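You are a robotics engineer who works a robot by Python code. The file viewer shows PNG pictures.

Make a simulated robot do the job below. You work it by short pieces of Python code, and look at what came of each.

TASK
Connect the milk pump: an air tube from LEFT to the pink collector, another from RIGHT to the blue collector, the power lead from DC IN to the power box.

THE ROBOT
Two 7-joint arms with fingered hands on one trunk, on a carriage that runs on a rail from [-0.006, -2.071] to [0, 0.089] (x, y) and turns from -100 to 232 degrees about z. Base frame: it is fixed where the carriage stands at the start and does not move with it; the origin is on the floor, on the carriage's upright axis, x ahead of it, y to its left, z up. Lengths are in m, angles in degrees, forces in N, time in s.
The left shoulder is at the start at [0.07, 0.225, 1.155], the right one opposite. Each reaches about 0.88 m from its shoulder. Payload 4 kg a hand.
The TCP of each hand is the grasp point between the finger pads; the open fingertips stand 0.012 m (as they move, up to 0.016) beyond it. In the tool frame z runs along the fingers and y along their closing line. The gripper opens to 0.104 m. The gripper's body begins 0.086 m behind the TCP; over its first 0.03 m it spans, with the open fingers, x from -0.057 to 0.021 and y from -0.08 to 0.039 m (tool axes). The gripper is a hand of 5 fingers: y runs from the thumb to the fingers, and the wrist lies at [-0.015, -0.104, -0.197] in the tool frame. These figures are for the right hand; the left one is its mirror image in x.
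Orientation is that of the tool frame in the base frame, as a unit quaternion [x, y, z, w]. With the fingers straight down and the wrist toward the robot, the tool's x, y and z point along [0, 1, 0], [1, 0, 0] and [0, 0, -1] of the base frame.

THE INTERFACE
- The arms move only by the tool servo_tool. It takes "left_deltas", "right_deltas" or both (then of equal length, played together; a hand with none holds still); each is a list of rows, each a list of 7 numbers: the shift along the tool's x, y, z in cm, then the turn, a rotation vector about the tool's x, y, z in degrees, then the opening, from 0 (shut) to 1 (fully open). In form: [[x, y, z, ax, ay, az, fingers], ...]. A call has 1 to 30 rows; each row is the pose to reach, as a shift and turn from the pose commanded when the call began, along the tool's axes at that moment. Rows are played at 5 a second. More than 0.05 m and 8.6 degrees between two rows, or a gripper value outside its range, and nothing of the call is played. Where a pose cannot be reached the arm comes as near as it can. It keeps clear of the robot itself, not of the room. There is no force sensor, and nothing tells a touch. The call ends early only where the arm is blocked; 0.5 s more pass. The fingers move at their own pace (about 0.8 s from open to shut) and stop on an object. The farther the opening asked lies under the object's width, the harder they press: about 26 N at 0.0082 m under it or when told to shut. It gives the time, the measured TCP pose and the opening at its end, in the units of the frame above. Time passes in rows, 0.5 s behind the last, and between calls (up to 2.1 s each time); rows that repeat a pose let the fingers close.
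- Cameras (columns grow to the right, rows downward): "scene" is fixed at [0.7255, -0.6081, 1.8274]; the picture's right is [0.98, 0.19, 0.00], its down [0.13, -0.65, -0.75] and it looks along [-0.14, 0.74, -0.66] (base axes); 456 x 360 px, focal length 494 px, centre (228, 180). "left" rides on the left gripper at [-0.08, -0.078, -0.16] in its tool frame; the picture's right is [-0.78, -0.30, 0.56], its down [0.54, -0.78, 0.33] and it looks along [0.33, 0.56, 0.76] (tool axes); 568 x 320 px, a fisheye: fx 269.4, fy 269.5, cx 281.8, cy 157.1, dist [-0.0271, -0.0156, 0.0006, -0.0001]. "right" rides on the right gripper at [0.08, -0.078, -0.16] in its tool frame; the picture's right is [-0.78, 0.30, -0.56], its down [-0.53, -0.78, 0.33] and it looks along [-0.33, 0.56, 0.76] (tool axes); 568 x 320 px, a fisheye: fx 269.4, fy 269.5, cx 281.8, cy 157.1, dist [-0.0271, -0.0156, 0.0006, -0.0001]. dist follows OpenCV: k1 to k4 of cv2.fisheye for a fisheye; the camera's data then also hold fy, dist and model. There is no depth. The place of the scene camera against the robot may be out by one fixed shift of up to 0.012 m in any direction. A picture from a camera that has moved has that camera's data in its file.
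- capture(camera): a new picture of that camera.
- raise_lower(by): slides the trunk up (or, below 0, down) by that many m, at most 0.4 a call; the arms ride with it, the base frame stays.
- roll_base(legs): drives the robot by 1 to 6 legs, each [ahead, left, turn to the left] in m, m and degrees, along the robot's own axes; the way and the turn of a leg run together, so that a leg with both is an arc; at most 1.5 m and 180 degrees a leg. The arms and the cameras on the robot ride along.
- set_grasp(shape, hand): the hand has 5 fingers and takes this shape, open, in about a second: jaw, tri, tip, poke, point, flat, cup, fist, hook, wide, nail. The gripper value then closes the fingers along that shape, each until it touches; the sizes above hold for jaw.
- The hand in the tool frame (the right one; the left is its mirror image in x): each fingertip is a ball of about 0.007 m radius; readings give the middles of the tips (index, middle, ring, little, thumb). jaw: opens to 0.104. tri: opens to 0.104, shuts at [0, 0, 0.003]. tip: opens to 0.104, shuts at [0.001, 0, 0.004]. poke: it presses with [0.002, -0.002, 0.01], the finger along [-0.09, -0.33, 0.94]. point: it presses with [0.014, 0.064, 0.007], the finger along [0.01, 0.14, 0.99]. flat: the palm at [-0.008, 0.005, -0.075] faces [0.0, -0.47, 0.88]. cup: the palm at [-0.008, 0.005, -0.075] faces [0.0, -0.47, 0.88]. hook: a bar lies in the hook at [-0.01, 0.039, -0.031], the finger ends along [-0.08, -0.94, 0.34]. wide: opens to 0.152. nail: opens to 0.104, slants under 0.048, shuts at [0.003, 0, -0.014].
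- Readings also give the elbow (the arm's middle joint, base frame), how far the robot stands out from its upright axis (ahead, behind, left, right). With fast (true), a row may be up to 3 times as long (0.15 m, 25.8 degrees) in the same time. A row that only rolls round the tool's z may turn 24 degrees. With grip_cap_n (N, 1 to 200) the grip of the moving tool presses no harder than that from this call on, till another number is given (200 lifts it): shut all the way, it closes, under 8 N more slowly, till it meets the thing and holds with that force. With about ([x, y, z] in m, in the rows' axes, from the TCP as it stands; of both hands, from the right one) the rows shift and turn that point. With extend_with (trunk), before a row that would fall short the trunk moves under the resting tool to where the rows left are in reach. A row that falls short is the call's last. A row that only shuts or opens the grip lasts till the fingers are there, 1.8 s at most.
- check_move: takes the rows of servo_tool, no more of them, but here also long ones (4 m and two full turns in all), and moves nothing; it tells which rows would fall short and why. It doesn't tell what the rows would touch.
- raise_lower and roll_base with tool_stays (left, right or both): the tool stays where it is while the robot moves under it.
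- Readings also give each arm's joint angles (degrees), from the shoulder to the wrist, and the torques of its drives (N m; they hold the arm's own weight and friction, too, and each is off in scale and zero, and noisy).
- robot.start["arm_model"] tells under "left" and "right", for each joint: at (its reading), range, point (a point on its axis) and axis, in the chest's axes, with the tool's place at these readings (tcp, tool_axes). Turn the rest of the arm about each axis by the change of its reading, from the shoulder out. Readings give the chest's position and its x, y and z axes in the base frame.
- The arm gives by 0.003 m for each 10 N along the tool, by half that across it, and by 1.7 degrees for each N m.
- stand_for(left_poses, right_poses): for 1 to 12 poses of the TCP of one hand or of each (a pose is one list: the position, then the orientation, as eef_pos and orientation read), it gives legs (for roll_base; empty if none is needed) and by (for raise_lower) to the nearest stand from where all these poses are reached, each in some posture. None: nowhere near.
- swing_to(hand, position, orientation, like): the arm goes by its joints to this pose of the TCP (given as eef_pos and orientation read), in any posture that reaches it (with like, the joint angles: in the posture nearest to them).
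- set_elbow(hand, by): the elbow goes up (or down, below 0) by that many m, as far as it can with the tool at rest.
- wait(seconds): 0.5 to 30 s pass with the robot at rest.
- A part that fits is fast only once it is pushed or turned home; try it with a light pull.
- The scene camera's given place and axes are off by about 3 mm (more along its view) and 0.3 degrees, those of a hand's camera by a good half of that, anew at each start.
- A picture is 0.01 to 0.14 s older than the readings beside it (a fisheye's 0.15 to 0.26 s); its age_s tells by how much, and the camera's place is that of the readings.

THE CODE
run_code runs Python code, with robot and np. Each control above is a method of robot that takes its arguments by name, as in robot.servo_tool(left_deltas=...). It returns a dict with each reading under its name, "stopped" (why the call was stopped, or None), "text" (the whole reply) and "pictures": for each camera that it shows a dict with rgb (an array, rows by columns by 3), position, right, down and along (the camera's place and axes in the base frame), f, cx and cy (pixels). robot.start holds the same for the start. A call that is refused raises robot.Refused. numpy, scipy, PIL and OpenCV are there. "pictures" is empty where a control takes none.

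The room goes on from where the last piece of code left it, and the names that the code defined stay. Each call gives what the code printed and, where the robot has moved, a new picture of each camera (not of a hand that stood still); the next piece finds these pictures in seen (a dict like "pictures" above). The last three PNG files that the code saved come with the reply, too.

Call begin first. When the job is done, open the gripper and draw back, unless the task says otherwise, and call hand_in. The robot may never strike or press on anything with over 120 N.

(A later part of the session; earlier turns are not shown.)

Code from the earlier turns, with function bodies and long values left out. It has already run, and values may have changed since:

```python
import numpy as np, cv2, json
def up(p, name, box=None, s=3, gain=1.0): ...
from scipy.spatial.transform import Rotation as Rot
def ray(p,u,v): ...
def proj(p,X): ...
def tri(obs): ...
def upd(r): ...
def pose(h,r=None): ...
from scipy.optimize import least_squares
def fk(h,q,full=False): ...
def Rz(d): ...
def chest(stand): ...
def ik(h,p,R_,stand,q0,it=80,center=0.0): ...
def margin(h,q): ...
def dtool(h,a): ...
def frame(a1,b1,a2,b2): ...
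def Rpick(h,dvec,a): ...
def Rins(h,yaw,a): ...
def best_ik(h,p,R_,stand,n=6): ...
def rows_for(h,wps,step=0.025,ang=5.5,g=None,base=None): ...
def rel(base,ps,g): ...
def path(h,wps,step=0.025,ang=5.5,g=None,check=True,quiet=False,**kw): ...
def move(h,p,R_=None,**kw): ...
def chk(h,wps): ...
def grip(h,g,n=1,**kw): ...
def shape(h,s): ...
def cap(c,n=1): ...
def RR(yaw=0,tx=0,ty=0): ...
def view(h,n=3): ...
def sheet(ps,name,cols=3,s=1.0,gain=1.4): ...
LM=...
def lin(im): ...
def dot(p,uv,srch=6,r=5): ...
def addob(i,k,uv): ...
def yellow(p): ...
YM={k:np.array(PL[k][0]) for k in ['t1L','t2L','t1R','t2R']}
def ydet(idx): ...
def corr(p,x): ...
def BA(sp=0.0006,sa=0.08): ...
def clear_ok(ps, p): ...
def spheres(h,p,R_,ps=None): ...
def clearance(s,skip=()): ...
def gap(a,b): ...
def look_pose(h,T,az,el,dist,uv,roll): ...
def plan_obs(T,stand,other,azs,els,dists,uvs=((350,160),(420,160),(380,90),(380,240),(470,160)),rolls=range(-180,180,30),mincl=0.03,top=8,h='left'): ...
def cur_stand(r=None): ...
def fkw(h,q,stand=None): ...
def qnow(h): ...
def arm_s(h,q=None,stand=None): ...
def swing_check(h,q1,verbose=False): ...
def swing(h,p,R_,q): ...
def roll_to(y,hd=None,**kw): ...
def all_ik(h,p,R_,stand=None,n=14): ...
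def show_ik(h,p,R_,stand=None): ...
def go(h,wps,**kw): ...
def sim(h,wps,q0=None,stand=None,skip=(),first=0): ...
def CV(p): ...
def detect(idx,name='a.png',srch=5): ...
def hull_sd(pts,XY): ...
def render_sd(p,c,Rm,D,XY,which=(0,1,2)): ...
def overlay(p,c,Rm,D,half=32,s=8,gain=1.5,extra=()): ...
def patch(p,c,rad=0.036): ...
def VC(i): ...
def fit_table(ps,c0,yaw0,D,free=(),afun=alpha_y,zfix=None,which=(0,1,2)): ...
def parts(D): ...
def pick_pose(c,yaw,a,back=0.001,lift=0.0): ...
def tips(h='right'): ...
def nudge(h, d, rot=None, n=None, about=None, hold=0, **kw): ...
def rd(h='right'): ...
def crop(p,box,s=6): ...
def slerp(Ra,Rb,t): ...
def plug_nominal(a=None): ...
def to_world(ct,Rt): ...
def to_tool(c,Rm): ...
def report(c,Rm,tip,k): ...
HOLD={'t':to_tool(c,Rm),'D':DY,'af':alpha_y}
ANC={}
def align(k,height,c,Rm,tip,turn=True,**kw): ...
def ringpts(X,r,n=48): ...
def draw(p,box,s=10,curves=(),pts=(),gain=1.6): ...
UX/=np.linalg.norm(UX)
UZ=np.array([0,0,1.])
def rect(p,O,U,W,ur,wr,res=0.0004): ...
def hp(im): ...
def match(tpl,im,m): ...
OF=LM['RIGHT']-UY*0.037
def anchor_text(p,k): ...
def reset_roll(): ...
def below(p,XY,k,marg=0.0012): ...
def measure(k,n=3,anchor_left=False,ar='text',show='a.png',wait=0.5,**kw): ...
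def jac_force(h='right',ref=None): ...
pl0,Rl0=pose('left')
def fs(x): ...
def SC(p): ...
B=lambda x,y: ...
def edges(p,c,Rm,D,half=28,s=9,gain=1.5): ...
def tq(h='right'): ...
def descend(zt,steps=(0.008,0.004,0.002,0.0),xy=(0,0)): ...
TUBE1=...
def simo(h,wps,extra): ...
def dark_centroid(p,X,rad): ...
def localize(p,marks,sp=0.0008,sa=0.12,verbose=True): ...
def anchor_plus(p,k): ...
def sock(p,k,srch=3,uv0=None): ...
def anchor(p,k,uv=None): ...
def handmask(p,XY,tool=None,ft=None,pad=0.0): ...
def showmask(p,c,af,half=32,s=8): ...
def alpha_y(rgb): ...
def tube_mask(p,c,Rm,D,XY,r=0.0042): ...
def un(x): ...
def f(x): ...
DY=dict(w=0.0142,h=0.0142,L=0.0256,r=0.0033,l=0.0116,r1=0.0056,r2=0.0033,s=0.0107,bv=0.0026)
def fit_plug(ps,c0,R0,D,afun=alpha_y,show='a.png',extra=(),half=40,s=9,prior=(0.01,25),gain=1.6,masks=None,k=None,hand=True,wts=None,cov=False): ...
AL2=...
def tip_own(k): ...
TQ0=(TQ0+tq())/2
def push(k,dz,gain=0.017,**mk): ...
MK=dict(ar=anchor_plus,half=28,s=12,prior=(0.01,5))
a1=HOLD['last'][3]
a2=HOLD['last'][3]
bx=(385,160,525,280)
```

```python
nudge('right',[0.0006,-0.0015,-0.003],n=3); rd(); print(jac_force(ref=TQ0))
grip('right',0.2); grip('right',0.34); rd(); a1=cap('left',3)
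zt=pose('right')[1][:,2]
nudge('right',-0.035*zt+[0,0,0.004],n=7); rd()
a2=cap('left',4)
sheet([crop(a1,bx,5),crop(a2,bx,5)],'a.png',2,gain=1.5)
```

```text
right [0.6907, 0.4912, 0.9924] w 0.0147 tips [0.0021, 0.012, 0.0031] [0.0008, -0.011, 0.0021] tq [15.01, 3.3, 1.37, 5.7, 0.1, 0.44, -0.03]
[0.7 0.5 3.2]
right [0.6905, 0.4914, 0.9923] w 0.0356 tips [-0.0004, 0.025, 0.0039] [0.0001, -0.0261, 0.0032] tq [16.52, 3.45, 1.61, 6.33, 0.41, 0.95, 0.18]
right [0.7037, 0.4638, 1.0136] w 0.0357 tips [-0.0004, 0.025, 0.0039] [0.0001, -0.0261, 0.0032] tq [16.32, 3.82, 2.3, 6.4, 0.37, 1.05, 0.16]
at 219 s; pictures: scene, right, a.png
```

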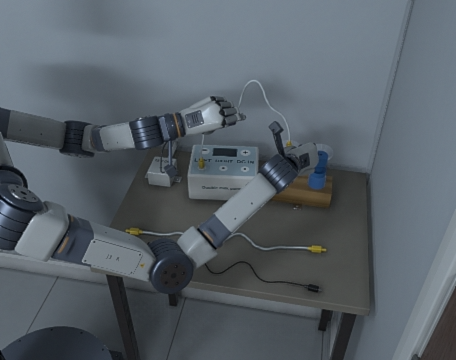

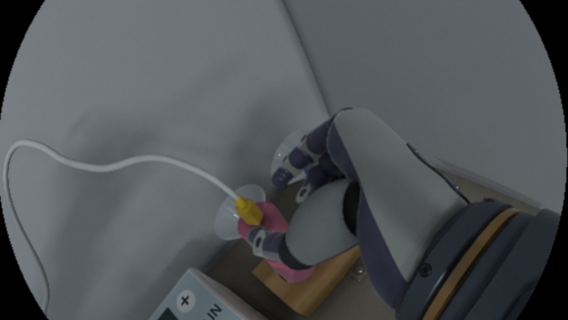

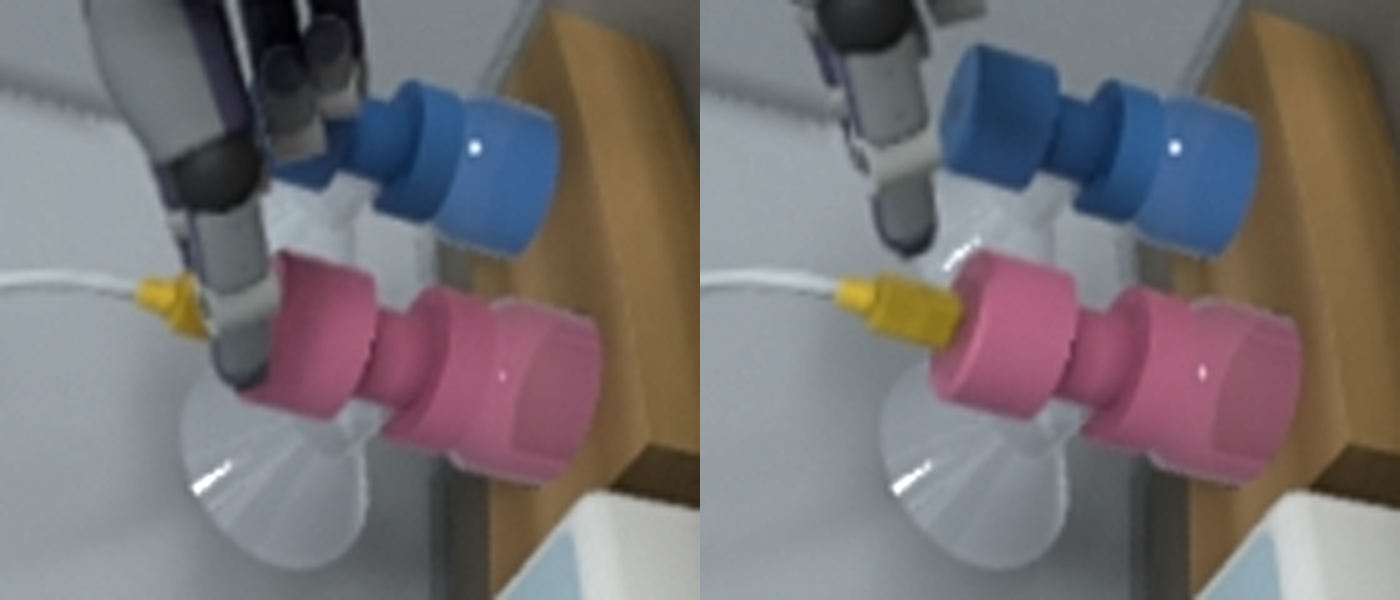

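```python
p0,R0=pose('right')
go('right',[(p0-0.06*R0[:,2]+[0,-0.02,0.0],R0),([0.74,0.30,1.03],R0)],step=0.018)
upd(robot.wait(seconds=0.5)); prA=CV(cap('right',2)); plA=CV(cap('left',2))
p0,R0=pose('left'); Rpk=Rl0
wps=[([0.46,0.35,1.16],R0),([0.33,0.39,1.18],slerp(R0,Rpk,0.6))]
w=sim('left',wps); g=simo('left',wps,TUBE1)
if min(*w,g)>0.03: go('left',wps,step=0.02)
upd(robot.wait(seconds=0.5)); plB=CV(cap('left',2)); psA=SC(cap('scene',3))
sheet([prA,plA,plB],'a.png',2,1.5); up(psA,'b.png',(130,60,390,280),4,1.5)
```

```text
right at [0.7397 0.3011 1.0304] err mm [-0.3  1.1  0.4] deg 0.0 q [33.4, 36.1, 9.8, 81.8, 67.3, -64.9, 32.6] elbow [0.4771, -0.0599, 0.9562]
   clear (0.123, 'wallX', 2) 0.185
sim: clear (0.041, 'wallY', 6) gap 0.166 margin 3 err 0.0 q [ 56.  27. -54. 141.   3. -65.   9.]
  gap to tubes 0.073
left at [0.3312 0.3905 1.1828] err mm [1.2 0.5 2.8] deg 0.44 q [59.0, 29.1, -56.6, 141.1, 2.6, -64.6, 13.3] elbow [-0.0677, 0.54, 1.0288]
   clear (0.032, 'wallY', 6) 0.273
at 226 s; pictures: scene, right, left, a.png, b.png
```

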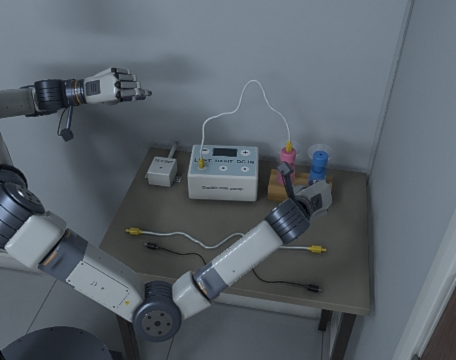

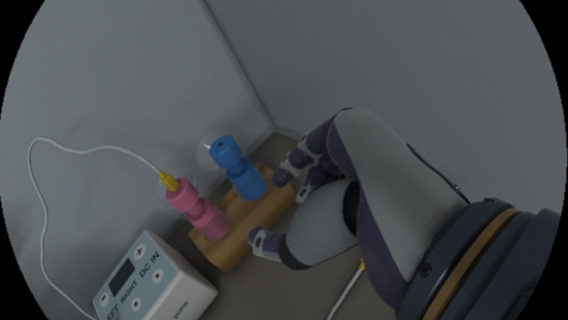

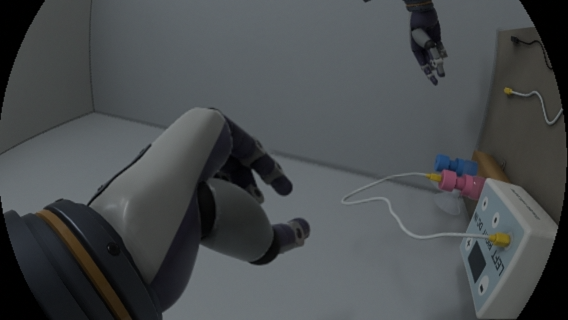

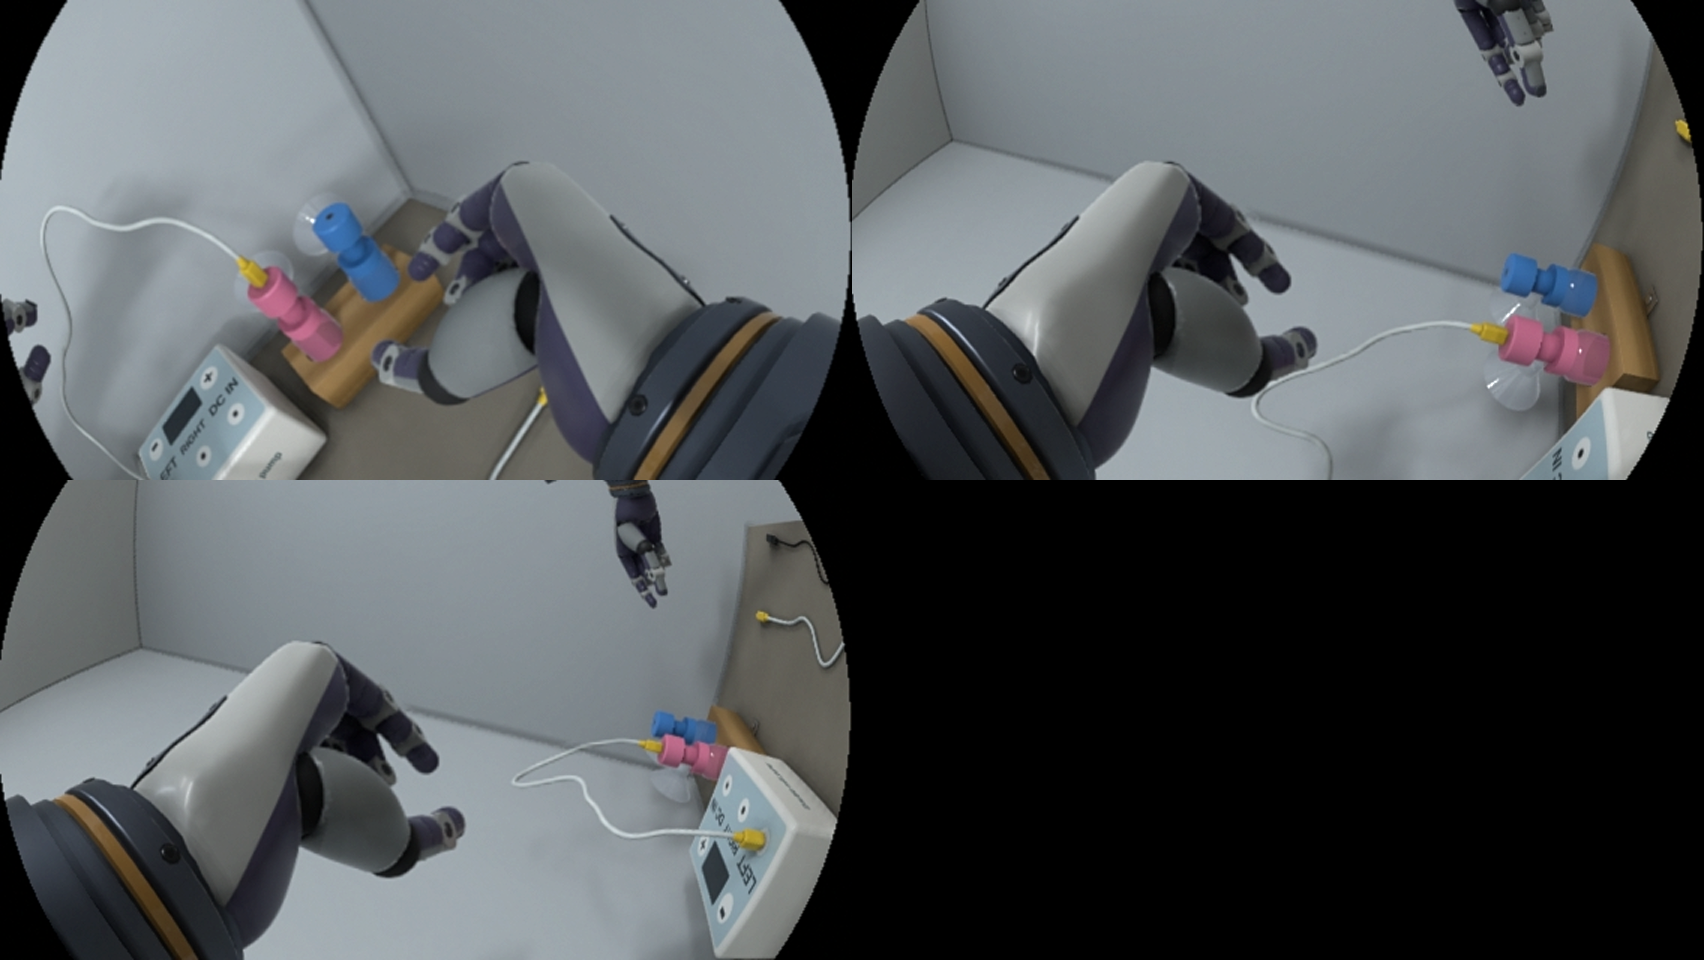

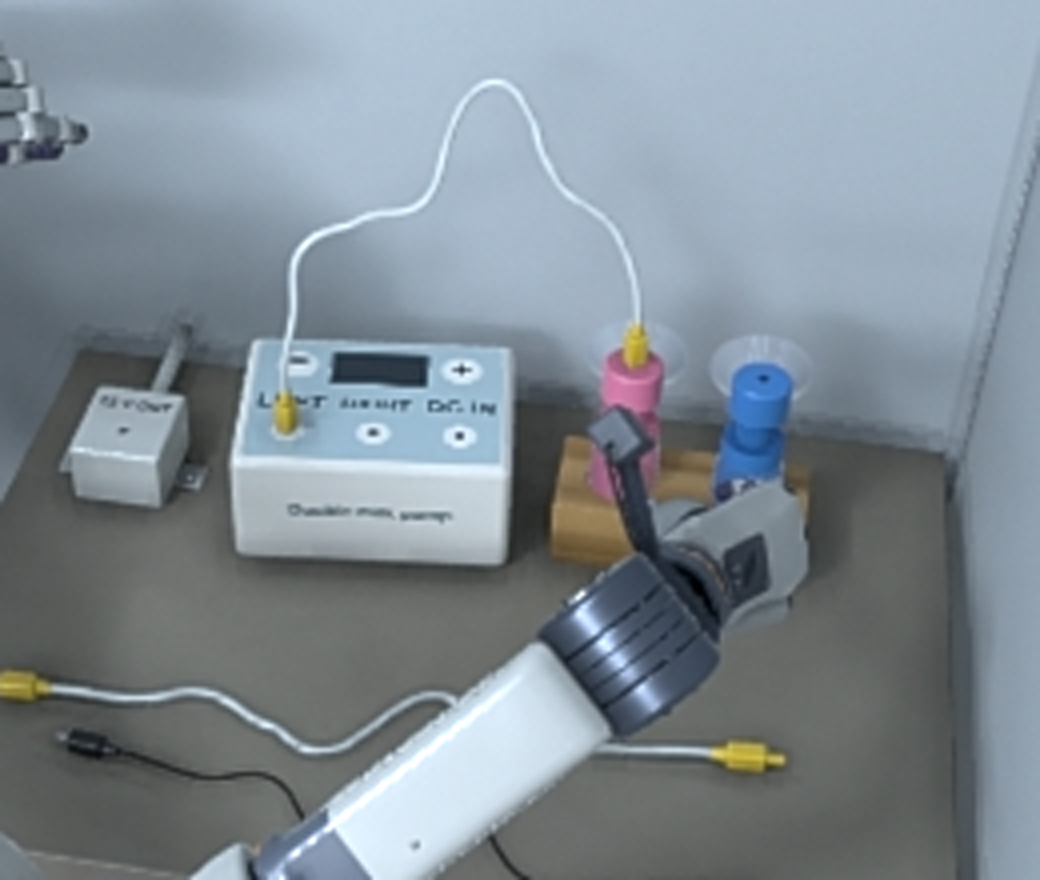

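```python
Bq=lambda x,y:(psA,130+(x+.5)/4-.5,60+(y+.5)/4-.5)
tp=[tri([Bq(302,245),(plB,418,237)]),tri([Bq(420,203),(plB,386,200)]),tri([Bq(497,81),(plB,343,201),(prA,36,141)]),tri([Bq(600,215),(plB,397,176)])]
for t in tp: print(*t)
def chain(pts,r=0.012):
    o=[]
    for a,b in zip(pts[:-1],pts[1:]):
        n=int(np.linalg.norm(b-a)/0.015)+1
        o+=[np.r_[a+(b-a)*i/n,r] for i in range(n+1)]
    return np.array(o)
TUBE1=chain([LM['LEFT']+[0,0,0.01],LM['LEFT']+[0,0,0.07]]+[t[0] for t in tp]+[LM['pink']+[0,0,0.05],LM['pink']+[0,0,0.01]])
roll_to(-0.04); r=upd(robot.raise_lower(by=0.04)); print(cur_stand())
A=58
c2,Rm2,_,yaw2=fit_table([VC(i) for i in (11,12,13,8,16,14)],YM['t2L'],183,DY,zfix=0.8275); print(c2,yaw2)
pp,Rp=pick_pose(c2,yaw2,A,back=0.002)
p0,R0=pose('right')
wps=[([0.60,0.22,1.06],slerp(R0,Rp,0.4)),([0.42,0.25,1.0],Rp),(pp+[0.025,0,0.07],Rp)]
sim('right',wps+[(pp+[0,0,0.02],Rp)]); print(chk('right',wps+[(pp,Rp)]))
```

```text
[0.461  0.4861 1.0508] [4.7, 4.7]
[0.542  0.489  1.0971] [1.3, 1.3]
[0.5869 0.5382 1.166 ] [3.5, 1.1, 3.0]
[0.6612 0.5047 1.0841] [8.3, 8.3]
stand (-0.0411, np.float64(49.38814002605147), 1.1764)
(-0.0384, np.float64(49.39621942218239), 1.2144)
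[0.3055 0.2592 0.8275] 183.17375261595205
sim: clear (0.017, 'table', 0) gap 0.123 margin 34 err 0.0 q [ 26.  37. -44. 109.  72. -60.   9.]
every row is in reach
right fingertips at the last pose, as now bent (base frame): [[0.306, 0.285, 0.829], [0.342, 0.258, 0.868], [0.361, 0.255, 0.867], [0.374, 0.255, 0.866], [0.309, 0.234, 0.83]]
at 228 s; pictures: scene, right, left
```

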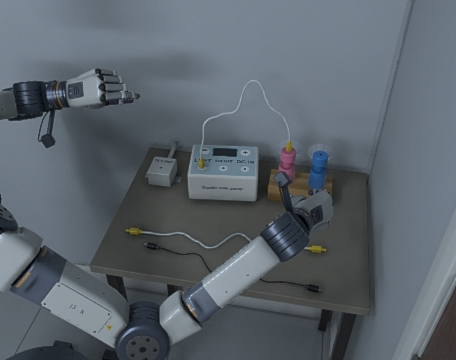

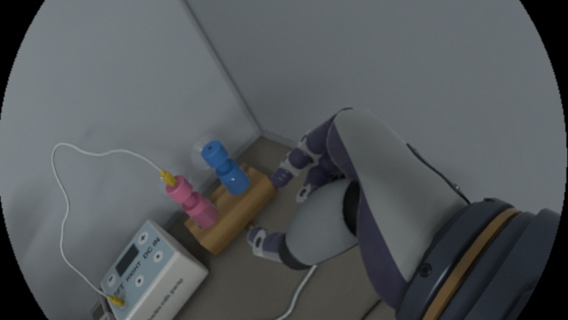

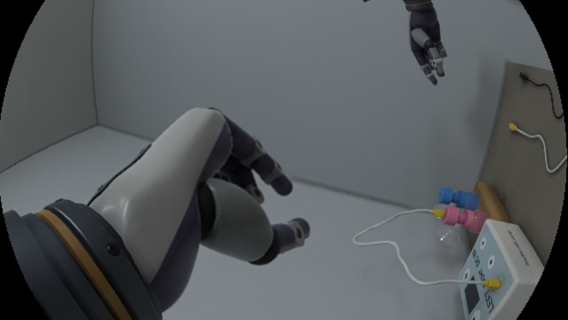

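```python
A=54; pp,Rp=pick_pose(c2,yaw2,A,back=0.002); print(pp)
grip('right',0.30)
wps=[([0.60,0.22,1.06],slerp(R0,Rp,0.4)),([0.42,0.25,1.0],Rp),(pp+[0.025,0,0.07],Rp)]
go('right',wps); go('right',[(pp+[0,0,0.018],Rp)],step=0.012)
upd(robot.wait(seconds=0.5)); p3=CV(cap('right',4))
cA,RA,tA=fit_plug([p3],c2,Rz(yaw2),DY,show=None,prior=(np.array([0.01,0.01,0.00005]),np.array([0.05,0.05,5]))); print(cA,np.degrees(np.arctan2(RA[1,0],RA[0,0]))); print(tips()[[0,4]].mean(0)-cA)
sheet([overlay(p3,cA,RA,DY,half=60,s=7,gain=1.4,extra=tips()[[0,4]])],'a.png',1,gain=1)
```

```text
[0.3097 0.2595 0.8315]
right at [0.3334 0.2596 0.9008] err mm [-1.3026  0.1217 -0.6743] deg 0.34 q [20.2, 25.7, -22.3, 108.2, 71.3, -80.5, 4.4] elbow [0.4049, -0.1298, 0.9277]
   clear (0.066, 'table', 0) 0.143
right at [0.3107 0.2596 0.8503] err mm [0.9974 0.1217 0.8257] deg 0.17 q [15.4, 24.1, -25.3, 106.0, 67.3, -75.3, 0.8] elbow [0.3821, -0.1441, 0.9195]
   clear (0.015, 'table', 0) 0.163
[0.3056 0.2581 0.8275] -177.00285458763847
[0.0037 0.0008 0.0205]
at 236 s; pictures: scene, right, a.png
```

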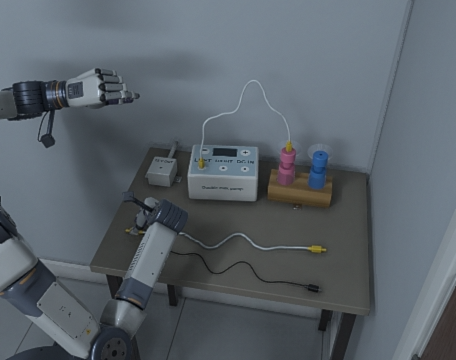

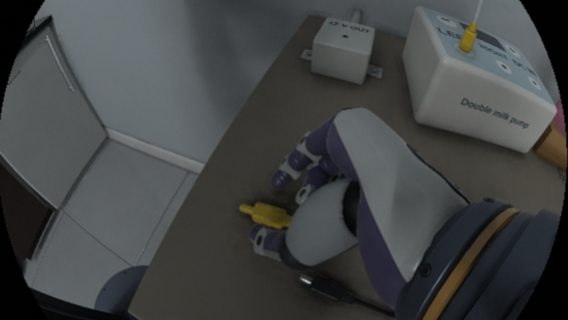

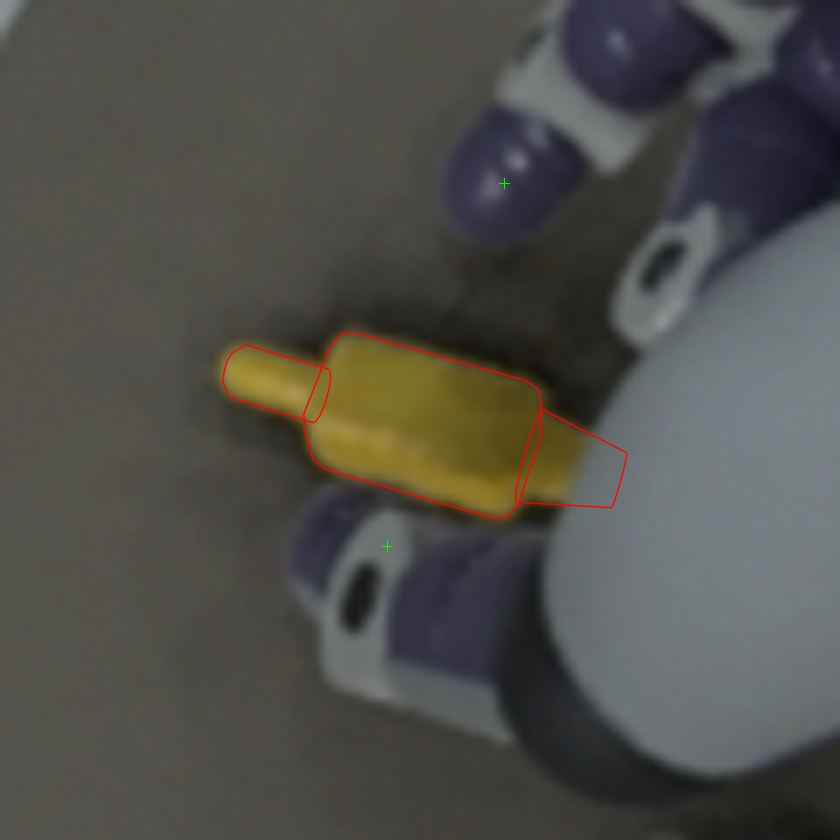

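```python
descend(0.8322,xy=(-0.0015,-0.0005))
grip('right',0.19); grip('right',0.0,2,grip_cap_n=26); rd()
pg=cap('right',2)
nudge('right',[0.003,0,0.02],n=5); nudge('right',[0.025,0.01,0.05],n=8); rd()
p=cap('right',2)
sheet([crop(pg,(215,145,335,265)),crop(p,(215,145,335,265))],'a.png',2,gain=1.6)
```

```text
z 0.8402 read [0.3099 0.2585 0.8407] F [-0. -0. -0.]
  z 0.8362 read [0.3092 0.2581 0.8377] F [ 0.4 -0.6  0.8]
  z 0.8342 read [0.3096 0.2589 0.8351] F [ 0.5 -0.2  0.7]
  z 0.8322 read [0.3105 0.2576 0.8327] F [-0.1 -0.2  0.3]
right [0.311, 0.2566, 0.8318] w 0.0135 tips [0.0012, 0.0115, 0.0026] [0.0002, -0.0111, 0.0019] tq [8.81, 2.06, 2.97, 5.99, 0.52, 0.56, 0.23]
right [0.3374, 0.2679, 0.9029] w 0.0134 tips [0.0012, 0.0115, 0.0026] [0.0002, -0.0111, 0.0019] tq [9.8, 2.03, 3.81, 4.96, 0.39, 0.53, 0.29]
at 244 s; pictures: scene, right, a.png
```

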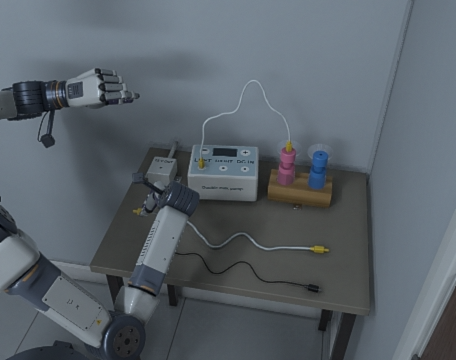

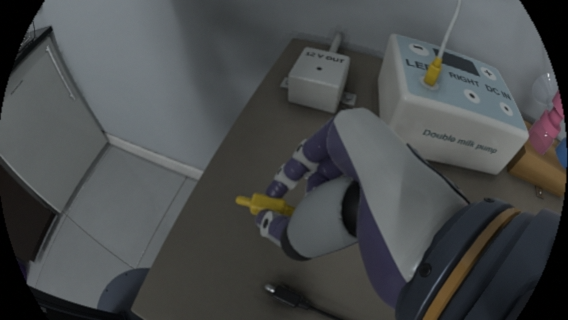

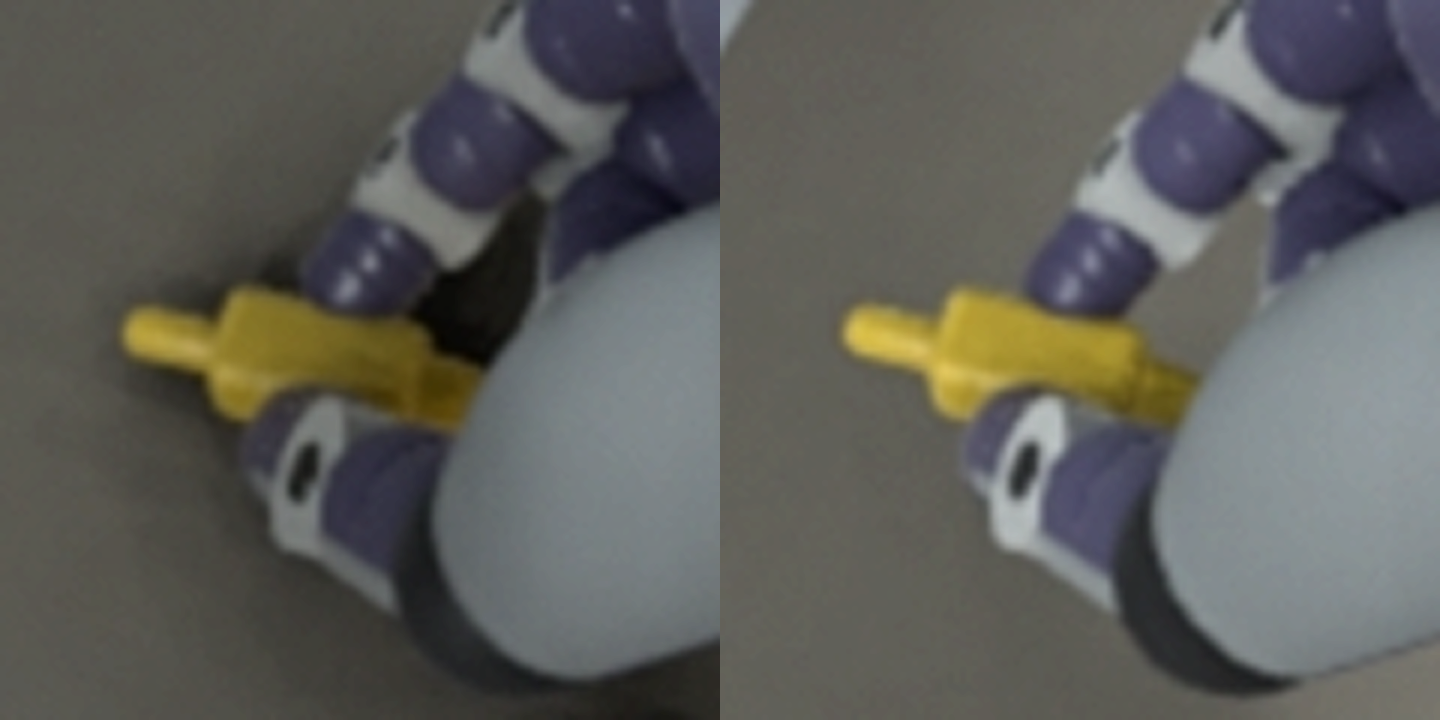

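```python
R1=Rins('right',190,A)
for st in [(-0.04,49.4,1.214),(0.0,49.4,1.214),(0.03,49.4,1.19)]:
    print(st); o=show_ik('right',LM['RIGHT']+[0,0,0.02],R1,st)
st=(0.02,49.4,1.214); b=best_ik('right',LM['RIGHT']+[0,0,0.03],R1,st)
other=np.vstack([spheres('right',LM['RIGHT']+[0,0,0.06],R1,b[2]),spheres('right',LM['RIGHT']+[0,0,0.015],R1,b[2]),TUBE1])
res=plan_obs(LM['RIGHT']+[0,0,0.012],st,other,[168,172,205],[12,18],[0.25,0.29,0.33],uvs=((420,160),(470,160),(450,100),(400,70)),rolls=range(60,161,15),top=14)
```

```text
(-0.04, 49.4, 1.214)
    [ 66.  10. -37.  29. -80.  86.  24.] 27 elbow [0.46 0.07 1.09] (0.106, 'pink', 0)
    [ 76.  16. -87.  29. -32.  76.  17.] 27 elbow [0.48 0.06 1.13] (0.106, 'pink', 0)
    [  65.   10.  -35.   29.   97.  -86. -156.] 16 elbow [0.46 0.07 1.09] (0.106, 'pink', 0)
    [ 84. -10. 120.  29. 122.  96.  -3.] 13 elbow [0.4  0.15 1.17] (0.106, 'pink', 0)
(0.0, 49.4, 1.214)
    [ 74.  27. -85.  47. -34.  70.  21.] 45 elbow [0.52 0.05 1.13] (0.106, 'pink', 0)
    [ 63.  23. -55.  47. -62.  78.  29.] 37 elbow [0.5  0.05 1.08] (0.106, 'pink', 0)
    [  58.   19.  -39.   47.  104.  -84. -149.] 23 elbow [0.48 0.06 1.06] (0.106, 'pink', 0)
    [ 90. -14. 127.  47. 114. 101. -14.] 9 elbow [0.38 0.2  1.2 ] (0.106, 'pink', 0)
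(0.03, 49.4, 1.19)
    [ 75.  35. -85.  58. -35.  68.  25.] 47 elbow [0.53 0.04 1.12] (0.106, 'pink', 0)
    [ 67.  33. -67.  58. -50.  73.  31.] 42 elbow [0.52 0.04 1.08] (0.106, 'pink', 0)
    [ 60.  29. -49.  58. -65.  80.  35.] 35 elbow [0.51 0.04 1.05] (0.106, 'pink', 0)
    [  57.   26.  -41.   58.  108.  -83. -143.] 29 elbow [0.5  0.05 1.03] (0.106, 'pink', 0)
    [  52.   20.  -24.   58.   94.  -91. -142.] 24 elbow [0.47 0.07 1.01] (0.106, 'pink', 0)
    [  96.  -15.  132.   58.  -73. -103.  159.] 8 elbow [0.38 0.24 1.21] (0.106, 'pink', 0)
70 172 12 0.33 (420, 160) 135 (0.075, 'wallY', 4) 0.071 [ 34.  31. -35. 108. -87.  47.  39.] [0.371 0.442 1.049]
70 172 18 0.29 (470, 160) 150 (0.094, 'wallY', 4) 0.072 [ 42.  28. -43. 105. -84.  52.  27.] [0.396 0.39  1.059]
70 168 12 0.29 (450, 100) 150 (0.077, 'wallY', 4) 0.07 [ 33.  29. -37. 104. -74.  43.   6.] [0.385 0.425 1.069]
69 172 18 0.29 (450, 100) 150 (0.08, 'wallY', 6) 0.067 [ 44.  33. -50. 108. -86.  34.  27.] [0.404 0.414 1.081]
68 172 12 0.33 (470, 160) 150 (0.086, 'wallY', 4) 0.112 [ 32.  34. -37. 111. -76.  50.  16.] [0.344 0.397 1.055]
68 168 18 0.33 (470, 160) 150 (0.065, 'wallY', 4) 0.105 [ 38.  30. -35. 107. -78.  61.  23.] [0.354 0.406 1.071]
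67 168 18 0.29 (450, 100) 150 (0.081, 'wallY', 4) 0.065 [ 42.  30. -44. 104. -79.  42.  18.] [0.4   0.422 1.081]
66 168 12 0.33 (470, 160) 150 (0.061, 'wallY', 4) 0.11 [ 29.  27. -27. 107. -77.  63.  13.] [0.34  0.409 1.055]
65 172 12 0.33 (450, 100) 150 (0.096, 'wallY', 4) 0.104 [ 28.  33. -34. 114. -80.  39.  14.] [0.35  0.421 1.078]
65 172 18 0.33 (450, 100) 150 (0.089, 'wallY', 6) 0.097 [ 38.  36. -42. 114. -86.  39.  28.] [0.366 0.419 1.093]
64 172 12 0.33 (400, 70) 150 (0.1, 'wallY', 5) 0.08 [  22.   22.  -25.  115. -104.   42.   27.] [0.364 0.457 1.079]
64 172 12 0.33 (450, 100) 120 (0.057, 'wallY', 4) 0.082 [ 27.  26. -24. 107. -80.  41.  39.] [0.362 0.485 1.094]
63 172 18 0.33 (400, 70) 135 (0.09, 'wallY', 6) 0.062 [  40.   33.  -40.  111. -109.   33.   61.] [0.386 0.485 1.097]
63 205 12 0.29 (400, 70) 60 (0.072, 'pump', 0) 0.08 [ 17.  14. -35. 116. -20. -46.   6.] [0.349 0.515 0.983]
at 244 s; pictures: none, as the robot has not moved
```

```python
roll_to(0.02)
p0,R0=pose('right'); R1=Rins('right',186,A); Rmid=Rins('right',130,A-20)
wps=[([0.40,0.34,0.97],slerp(R0,Rmid,0.45)),([0.46,0.36,0.99],Rmid),([0.51,0.40,0.99],R1)]
w=sim('right',wps+[(LM['RIGHT']+[0,0,0.055],R1)]); g=simo('right',wps,TUBE1)
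if w[0]>0.02 and g>0.01: go('right',wps,step=0.012,ang=4); rd()
p=cap('right',2)
sheet([crop(pg,(215,145,335,265),4),crop(p,(215,145,335,265),4)],'a.png',2,gain=1.6)
up(cap('scene',3),'b.png',(100,60,390,310),4,1.5)
```

```text
stand (0.0172, np.float64(49.38379056734242), 1.2178)
sim: clear (0.035, 'pump', 0) gap 0.114 margin 27 err 0.0 q [  56.   25.  -38.   61.  104.  -80. -139.]
  gap to tubes 0.051
right at [0.5081 0.4004 0.9922] err mm [-1.9  0.4  2.2] deg 0.18 q [46.8, 31.9, -28.7, 77.3, 102.6, -84.1, -131.1] elbow [0.4921, -0.0147, 1.0269]
   clear (0.063, 'pump', 0) 0.193
right [0.5081, 0.4004, 0.9922] w 0.0134 tips [0.0012, 0.0115, 0.0026] [0.0015, -0.0112, 0.0024] tq [14.51, 3.52, 4.54, 4.77, 0.79, 0.52, 0.31]
at 255 s; pictures: scene, right, left, a.png, b.png
```

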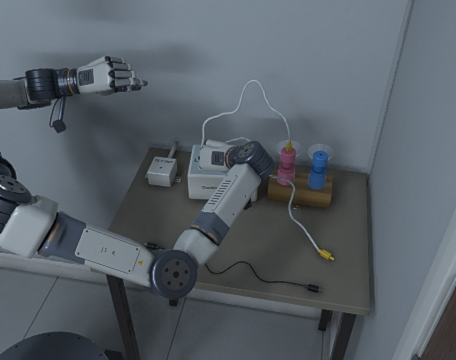

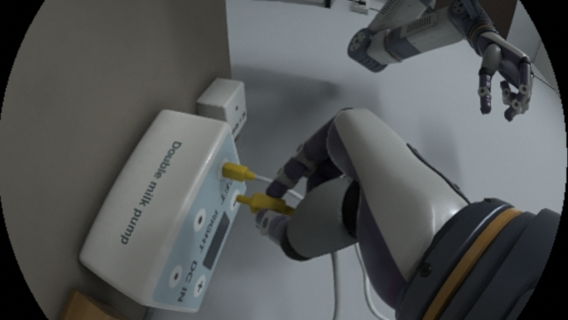

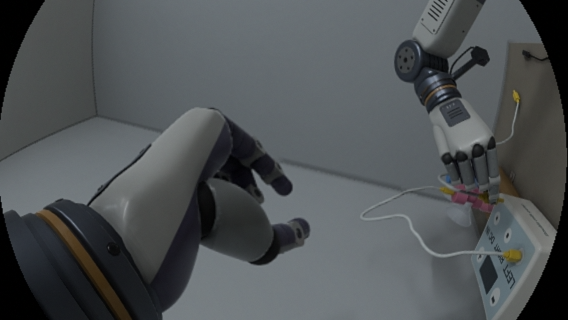

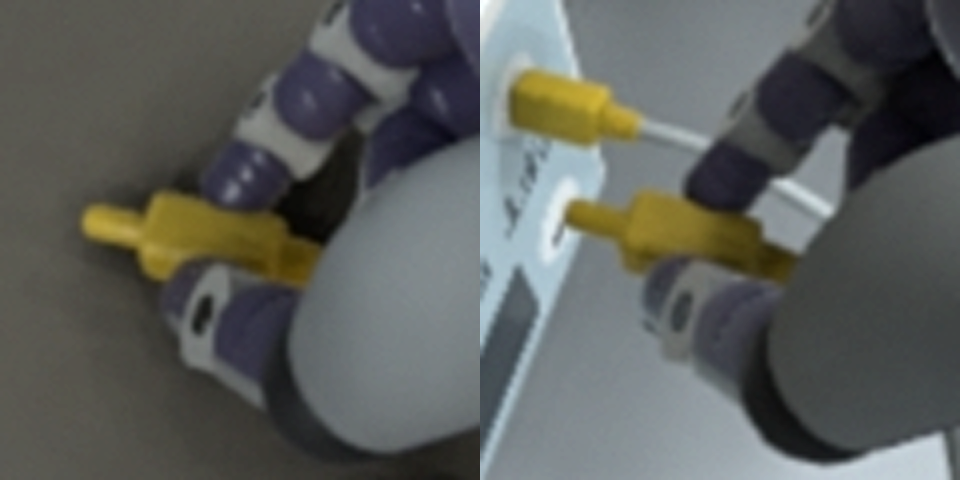

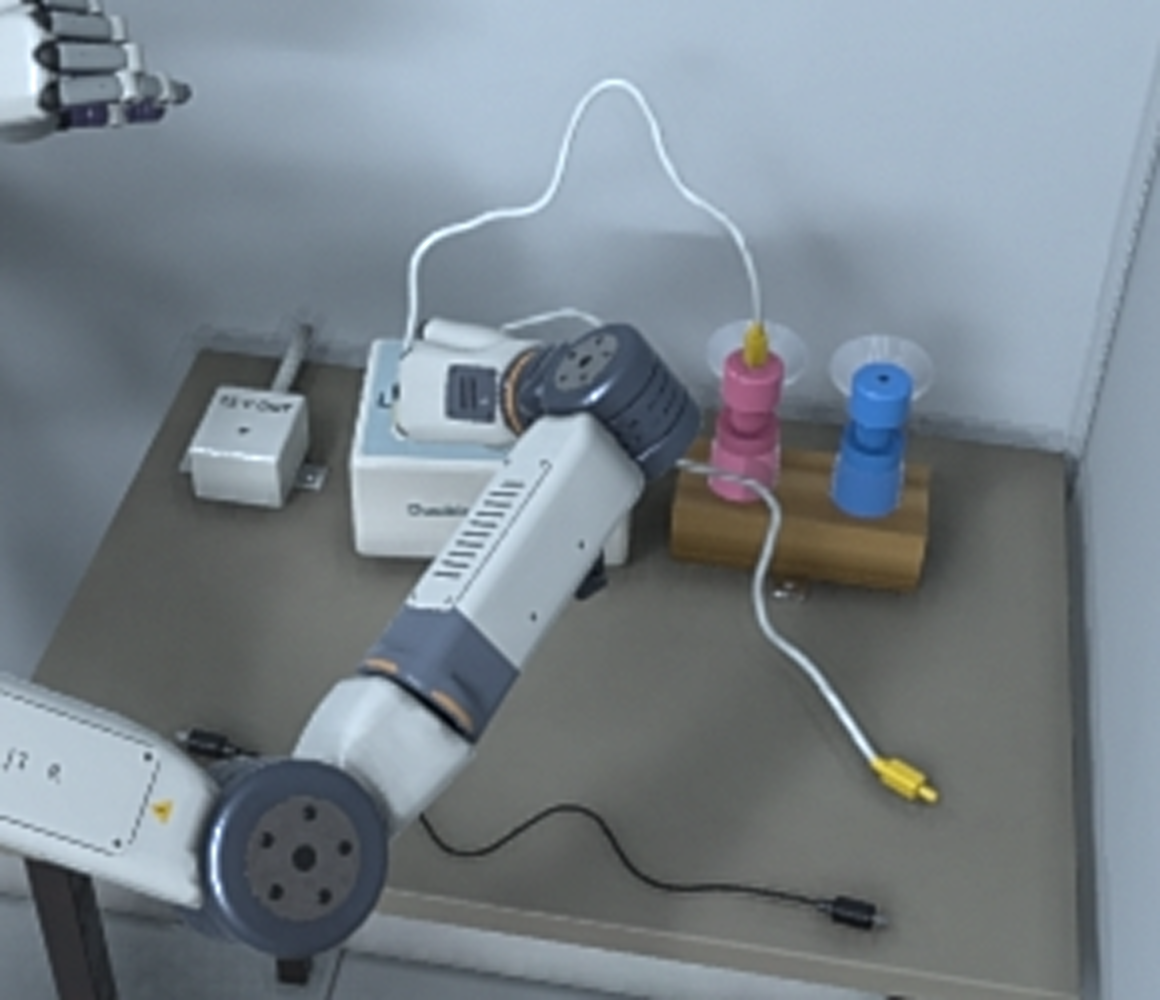

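```python
go('right',[(LM['RIGHT']+[0,-0.005,0.056],R1)],step=0.01); rd()
po,Ro=look_pose('left',LM['RIGHT']+[0,0,0.012],169,14,0.275,(455,115),143); print(po)
p0,R0=pose('left'); wps=[(po+[-0.04,0,0.04],slerp(R0,Ro,0.8)),(po,Ro)]
w=sim('left',wps); g=simo('left',wps,TUBE1)
if min(*w,g)>0.03: go('left',wps,step=0.018,ang=4)
upd(robot.wait(seconds=0.5)); pl=cap('left',4); up(pl,'a.png',(380,40,530,180),7,1.5)
```

```text
right at [0.516  0.4574 0.97  ] err mm [ 1.9116 -0.8041 -2.7874] deg 0.51 q [53.2, 23.6, -31.9, 61.9, 99.1, -84.1, -138.0] elbow [0.485, 0.0427, 1.0407]
   clear (0.034, 'pump', 0) 0.211
right [0.516, 0.4574, 0.97] w 0.0134 tips [0.0012, 0.0115, 0.0026] [0.0015, -0.0112, 0.0024] tq [16.81, 2.5, 4.52, 5.11, 0.79, 0.43, 0.32]
[0.4088 0.4259 1.0712]
sim: clear (0.032, 'wallY', 6) gap 0.059 margin 4 err 0.0 q [ 66.  40. -80. 101. -22.  20. -19.]
  gap to tubes 0.053
left at [0.4081 0.4278 1.0727] err mm [-0.7057  1.9165  1.5197] deg 0.18 q [65.9, 40.4, -80.1, 100.6, -21.9, 20.8, -19.1] elbow [-0.1203, 0.5404, 1.1087]
   clear (0.032, 'wallY', 6) 0.06
at 262 s; pictures: scene, right, left, a.png
```

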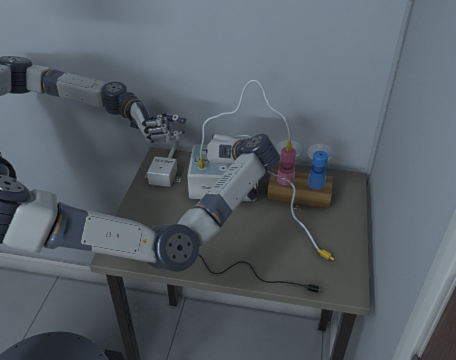

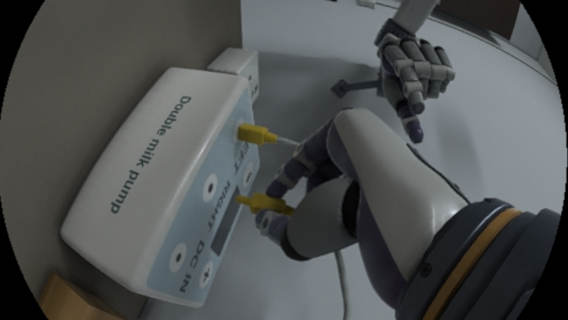

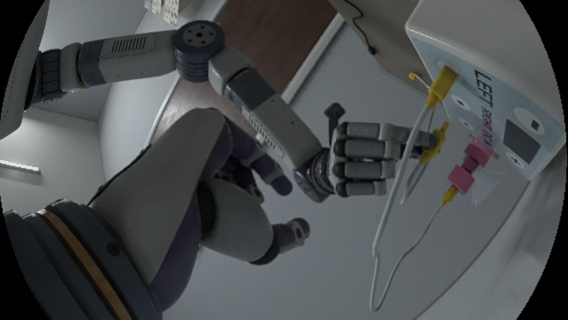

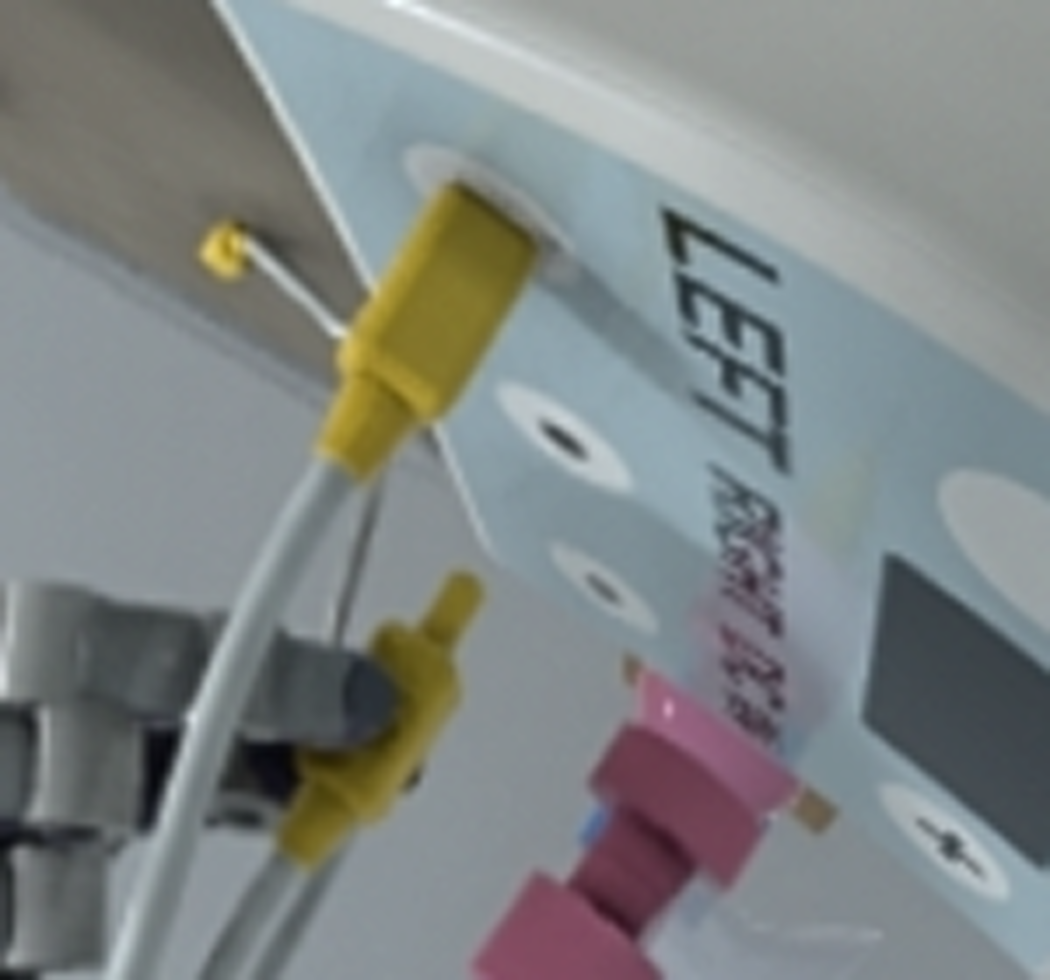

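```python
RDOWN=frame([1,0,0],[0,1,0],[0,0,-1],[1,0,0])
IGN=[LM['LEFT']]
def ign_mask(p,XY):
    m=np.zeros(len(XY),bool)
    for X in IGN:
        pts=np.vstack([ringpts(X,0.0105,12),ringpts(X+[0,0,0.027],0.0105,12),ringpts(X+[0,0,0.039],0.006,12)])
        m|=hull_sd(proj(p,pts),XY)<0.8
    return m
def fit_plug(ps,c0,R0,D,afun=alpha_y,show='a.png',extra=(),half=40,s=9,prior=(0.01,25),gain=1.6,masks=None,k=None,hand=True,wts=None):
    dat=[]
    for j,p in enumerate(ps):
        yy,xx=patch(p,c0,0.034); XY=np.stack([xx,yy],1).astype(float); keep=np.ones(len(XY),bool)
        if k:
            if (p['position'][2]-LM[k][2])/np.linalg.norm(p['position']-LM[k])<0.7: keep&=~below(p,XY,k)
            keep&=~ign_mask(p,XY)
        yy,xx,XY=yy[keep],xx[keep],XY[keep]
        a=afun(p['rgb'])[yy,xx]
        m=handmask(p,XY,p.get('rtool'),p.get('rft')) if hand else np.zeros(len(a),bool)
        if masks and masks[j] is not None: m|=masks[j](XY)
        dat.append([p,XY,a,m,m,(np.linalg.norm(c0-p['position'])/0.2) if wts is None else wts[j]])
    un=lambda x:(c0+x[:3]/1000,Rot.from_rotvec(np.radians(x[3:])).as_matrix()@R0)
    def f(x,sg):
        c,Rm=un(x); r=[]
        for p,XY,a,m0,m,w in dat:
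            e=1/(1+np.exp(np.clip(render_sd(p,c,Rm,D,XY)/sg,-30,30)))-a; r.append(w*np.where(m,np.minimum(e,0),e))
        return np.r_[np.concatenate(r),x[:3]/1000/prior[0],x[3:]/prior[1]]
    x=np.zeros(6)
    for sg in (2.0,0.9,0.42):
        c,Rm=un(x)
        for d in dat: d[4]=d[3]|tube_mask(d[0],c,Rm,D,d[1])
        so=least_squares(f,x+1e-3,args=(sg,),max_nfev=25); x=so.x
    c,Rm=un(x); tip=c+Rm[:,0]*(D['L']/2+D['l']); HOLD['cost']=so.cost
    if show: sheet([overlay(p,c,Rm,D,half=half,s=s,gain=gain,extra=extra) for p in ps],show,len(ps),gain=1)
    return c,Rm,tip
HOLD['t']=plug_nominal(60); ANC['L']=anchor(pl,'RIGHT')
c,Rm,tip=measure('RIGHT',ar='dot',half=36,s=10); AR=HOLD['last'][4]
_=anchor_text(cap('right',3),'RIGHT')
```

```text
anchor left RIGHT [460.02 102.44] shift mm [-0.44 -2.28  0.05]
  anchor right RIGHT [209.98 187.7 ] shift mm [ 3.13  1.56 -0.46]
tip - socket mm [ 2.35 -1.48 25.31] lean x,y deg [-0.3 -0.4] | in tool [ 0.5 -1.3  5.7] [0.811 0.014 0.584]
  text anchor shift mm [4.43 0.57 0.32] score 0.96
at 263 s; pictures: scene, a.png
```

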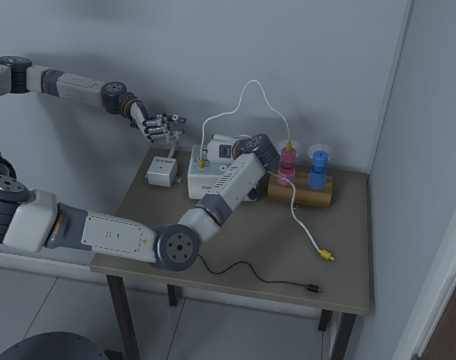

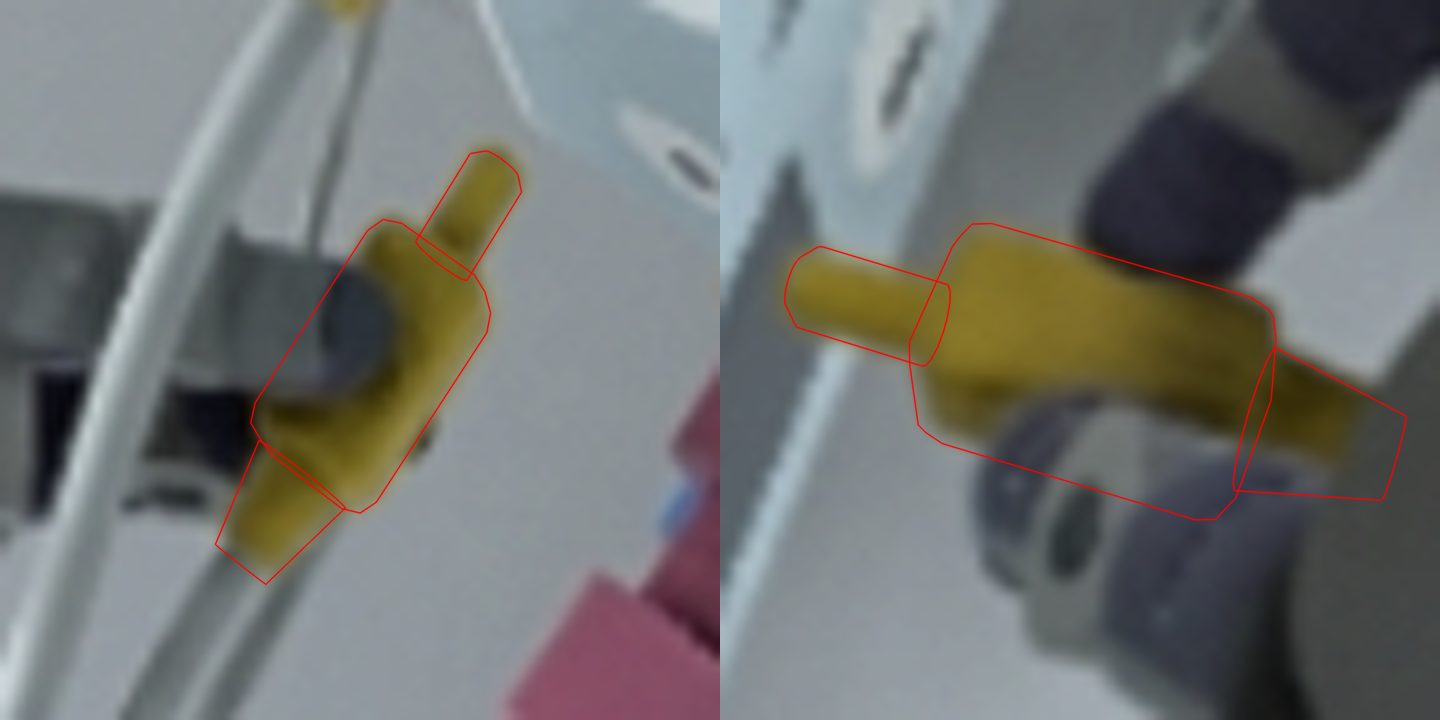

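```python
TREF=AR
def anchor(p,k,uv=None,srch=4):
    q=CV(p); uv=sock(q,k,srch) if uv is None else np.array(uv)
    o,d=ray(q,*uv); e=(LM[k]-o); e=e-d*(e@d); q['position']=q['position']+e; print('  anchor',p['cam'],k,np.round(uv,2),'shift mm',(e*1000).round(2))
    assert np.linalg.norm(e)<0.006,'anchor shift too large'
    return q
def anchor_text(p,k):
    q=CV(p); u0=float(np.clip((LM[k]-LM['RIGHT'])@UX,-0.035,0.035)); ur=(u0-0.038,u0+0.038); wr=(-0.066,-0.026)
    s,sc=match(hp(rect(TREF,OF,UX,UZ,ur,wr)),hp(rect(q,OF,UX,UZ,ur,wr)),22)
    e=-(s[0]*UX-s[1]*UZ)*0.0004; q['position']=q['position']+e; print('  text anchor shift mm',(e*1000).round(2),'score',round(float(sc),2)); assert sc>0.6; return q
align('RIGHT',0.009,c,Rm,tip,turn=False); rd()
c,Rm,tip=measure('RIGHT',ar='text',show=None); print('   dot check px',sock(HOLD['last'][4],'RIGHT')-proj(HOLD['last'][4],LM['RIGHT']), sock(HOLD['last'][3],'RIGHT')-proj(HOLD['last'][3],LM['RIGHT']))
align('RIGHT',0.002,c,Rm,tip,turn=False); rd(); TQ0=tq()
c,Rm,tip=measure('RIGHT',ar='text',half=36,s=10)
```

```text
shift [ -2.3   1.5 -16.3] turn None
right [0.5128, 0.4594, 0.9544] w 0.0134 tips [0.0012, 0.0115, 0.0026] [0.0001, -0.0117, 0.0024] tq [17.45, 2.2, 4.41, 4.82, 1.01, 0.34, 0.27]
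  text anchor shift mm [ 0.35  0.05 -0.15] score 0.98
tip - socket mm [-0.38  0.39  7.94] lean x,y deg [-1.  -0.2] | in tool [ 1.9 -1.5  6.6] [0.808 0.025 0.588]
   dot check px [-0.5744  0.5581] [0.413  0.1554]
  shift [ 0.4 -0.4 -5.9] turn None
right [0.5137, 0.4591, 0.9475] w 0.0134 tips [0.0012, 0.0115, 0.0026] [0.0001, -0.0117, 0.0024] tq [16.31, 1.01, 5.07, 5.34, 0.89, 0.29, 0.23]
  text anchor shift mm [2.6  0.33 1.3 ] score 0.98
tip - socket mm [-0.05  0.43  2.44] lean x,y deg [-0.7 -0.4] | in tool [ 0.6 -1.3  6.1] [0.811 0.02  0.585]
at 268 s; pictures: scene, right, a.png
```

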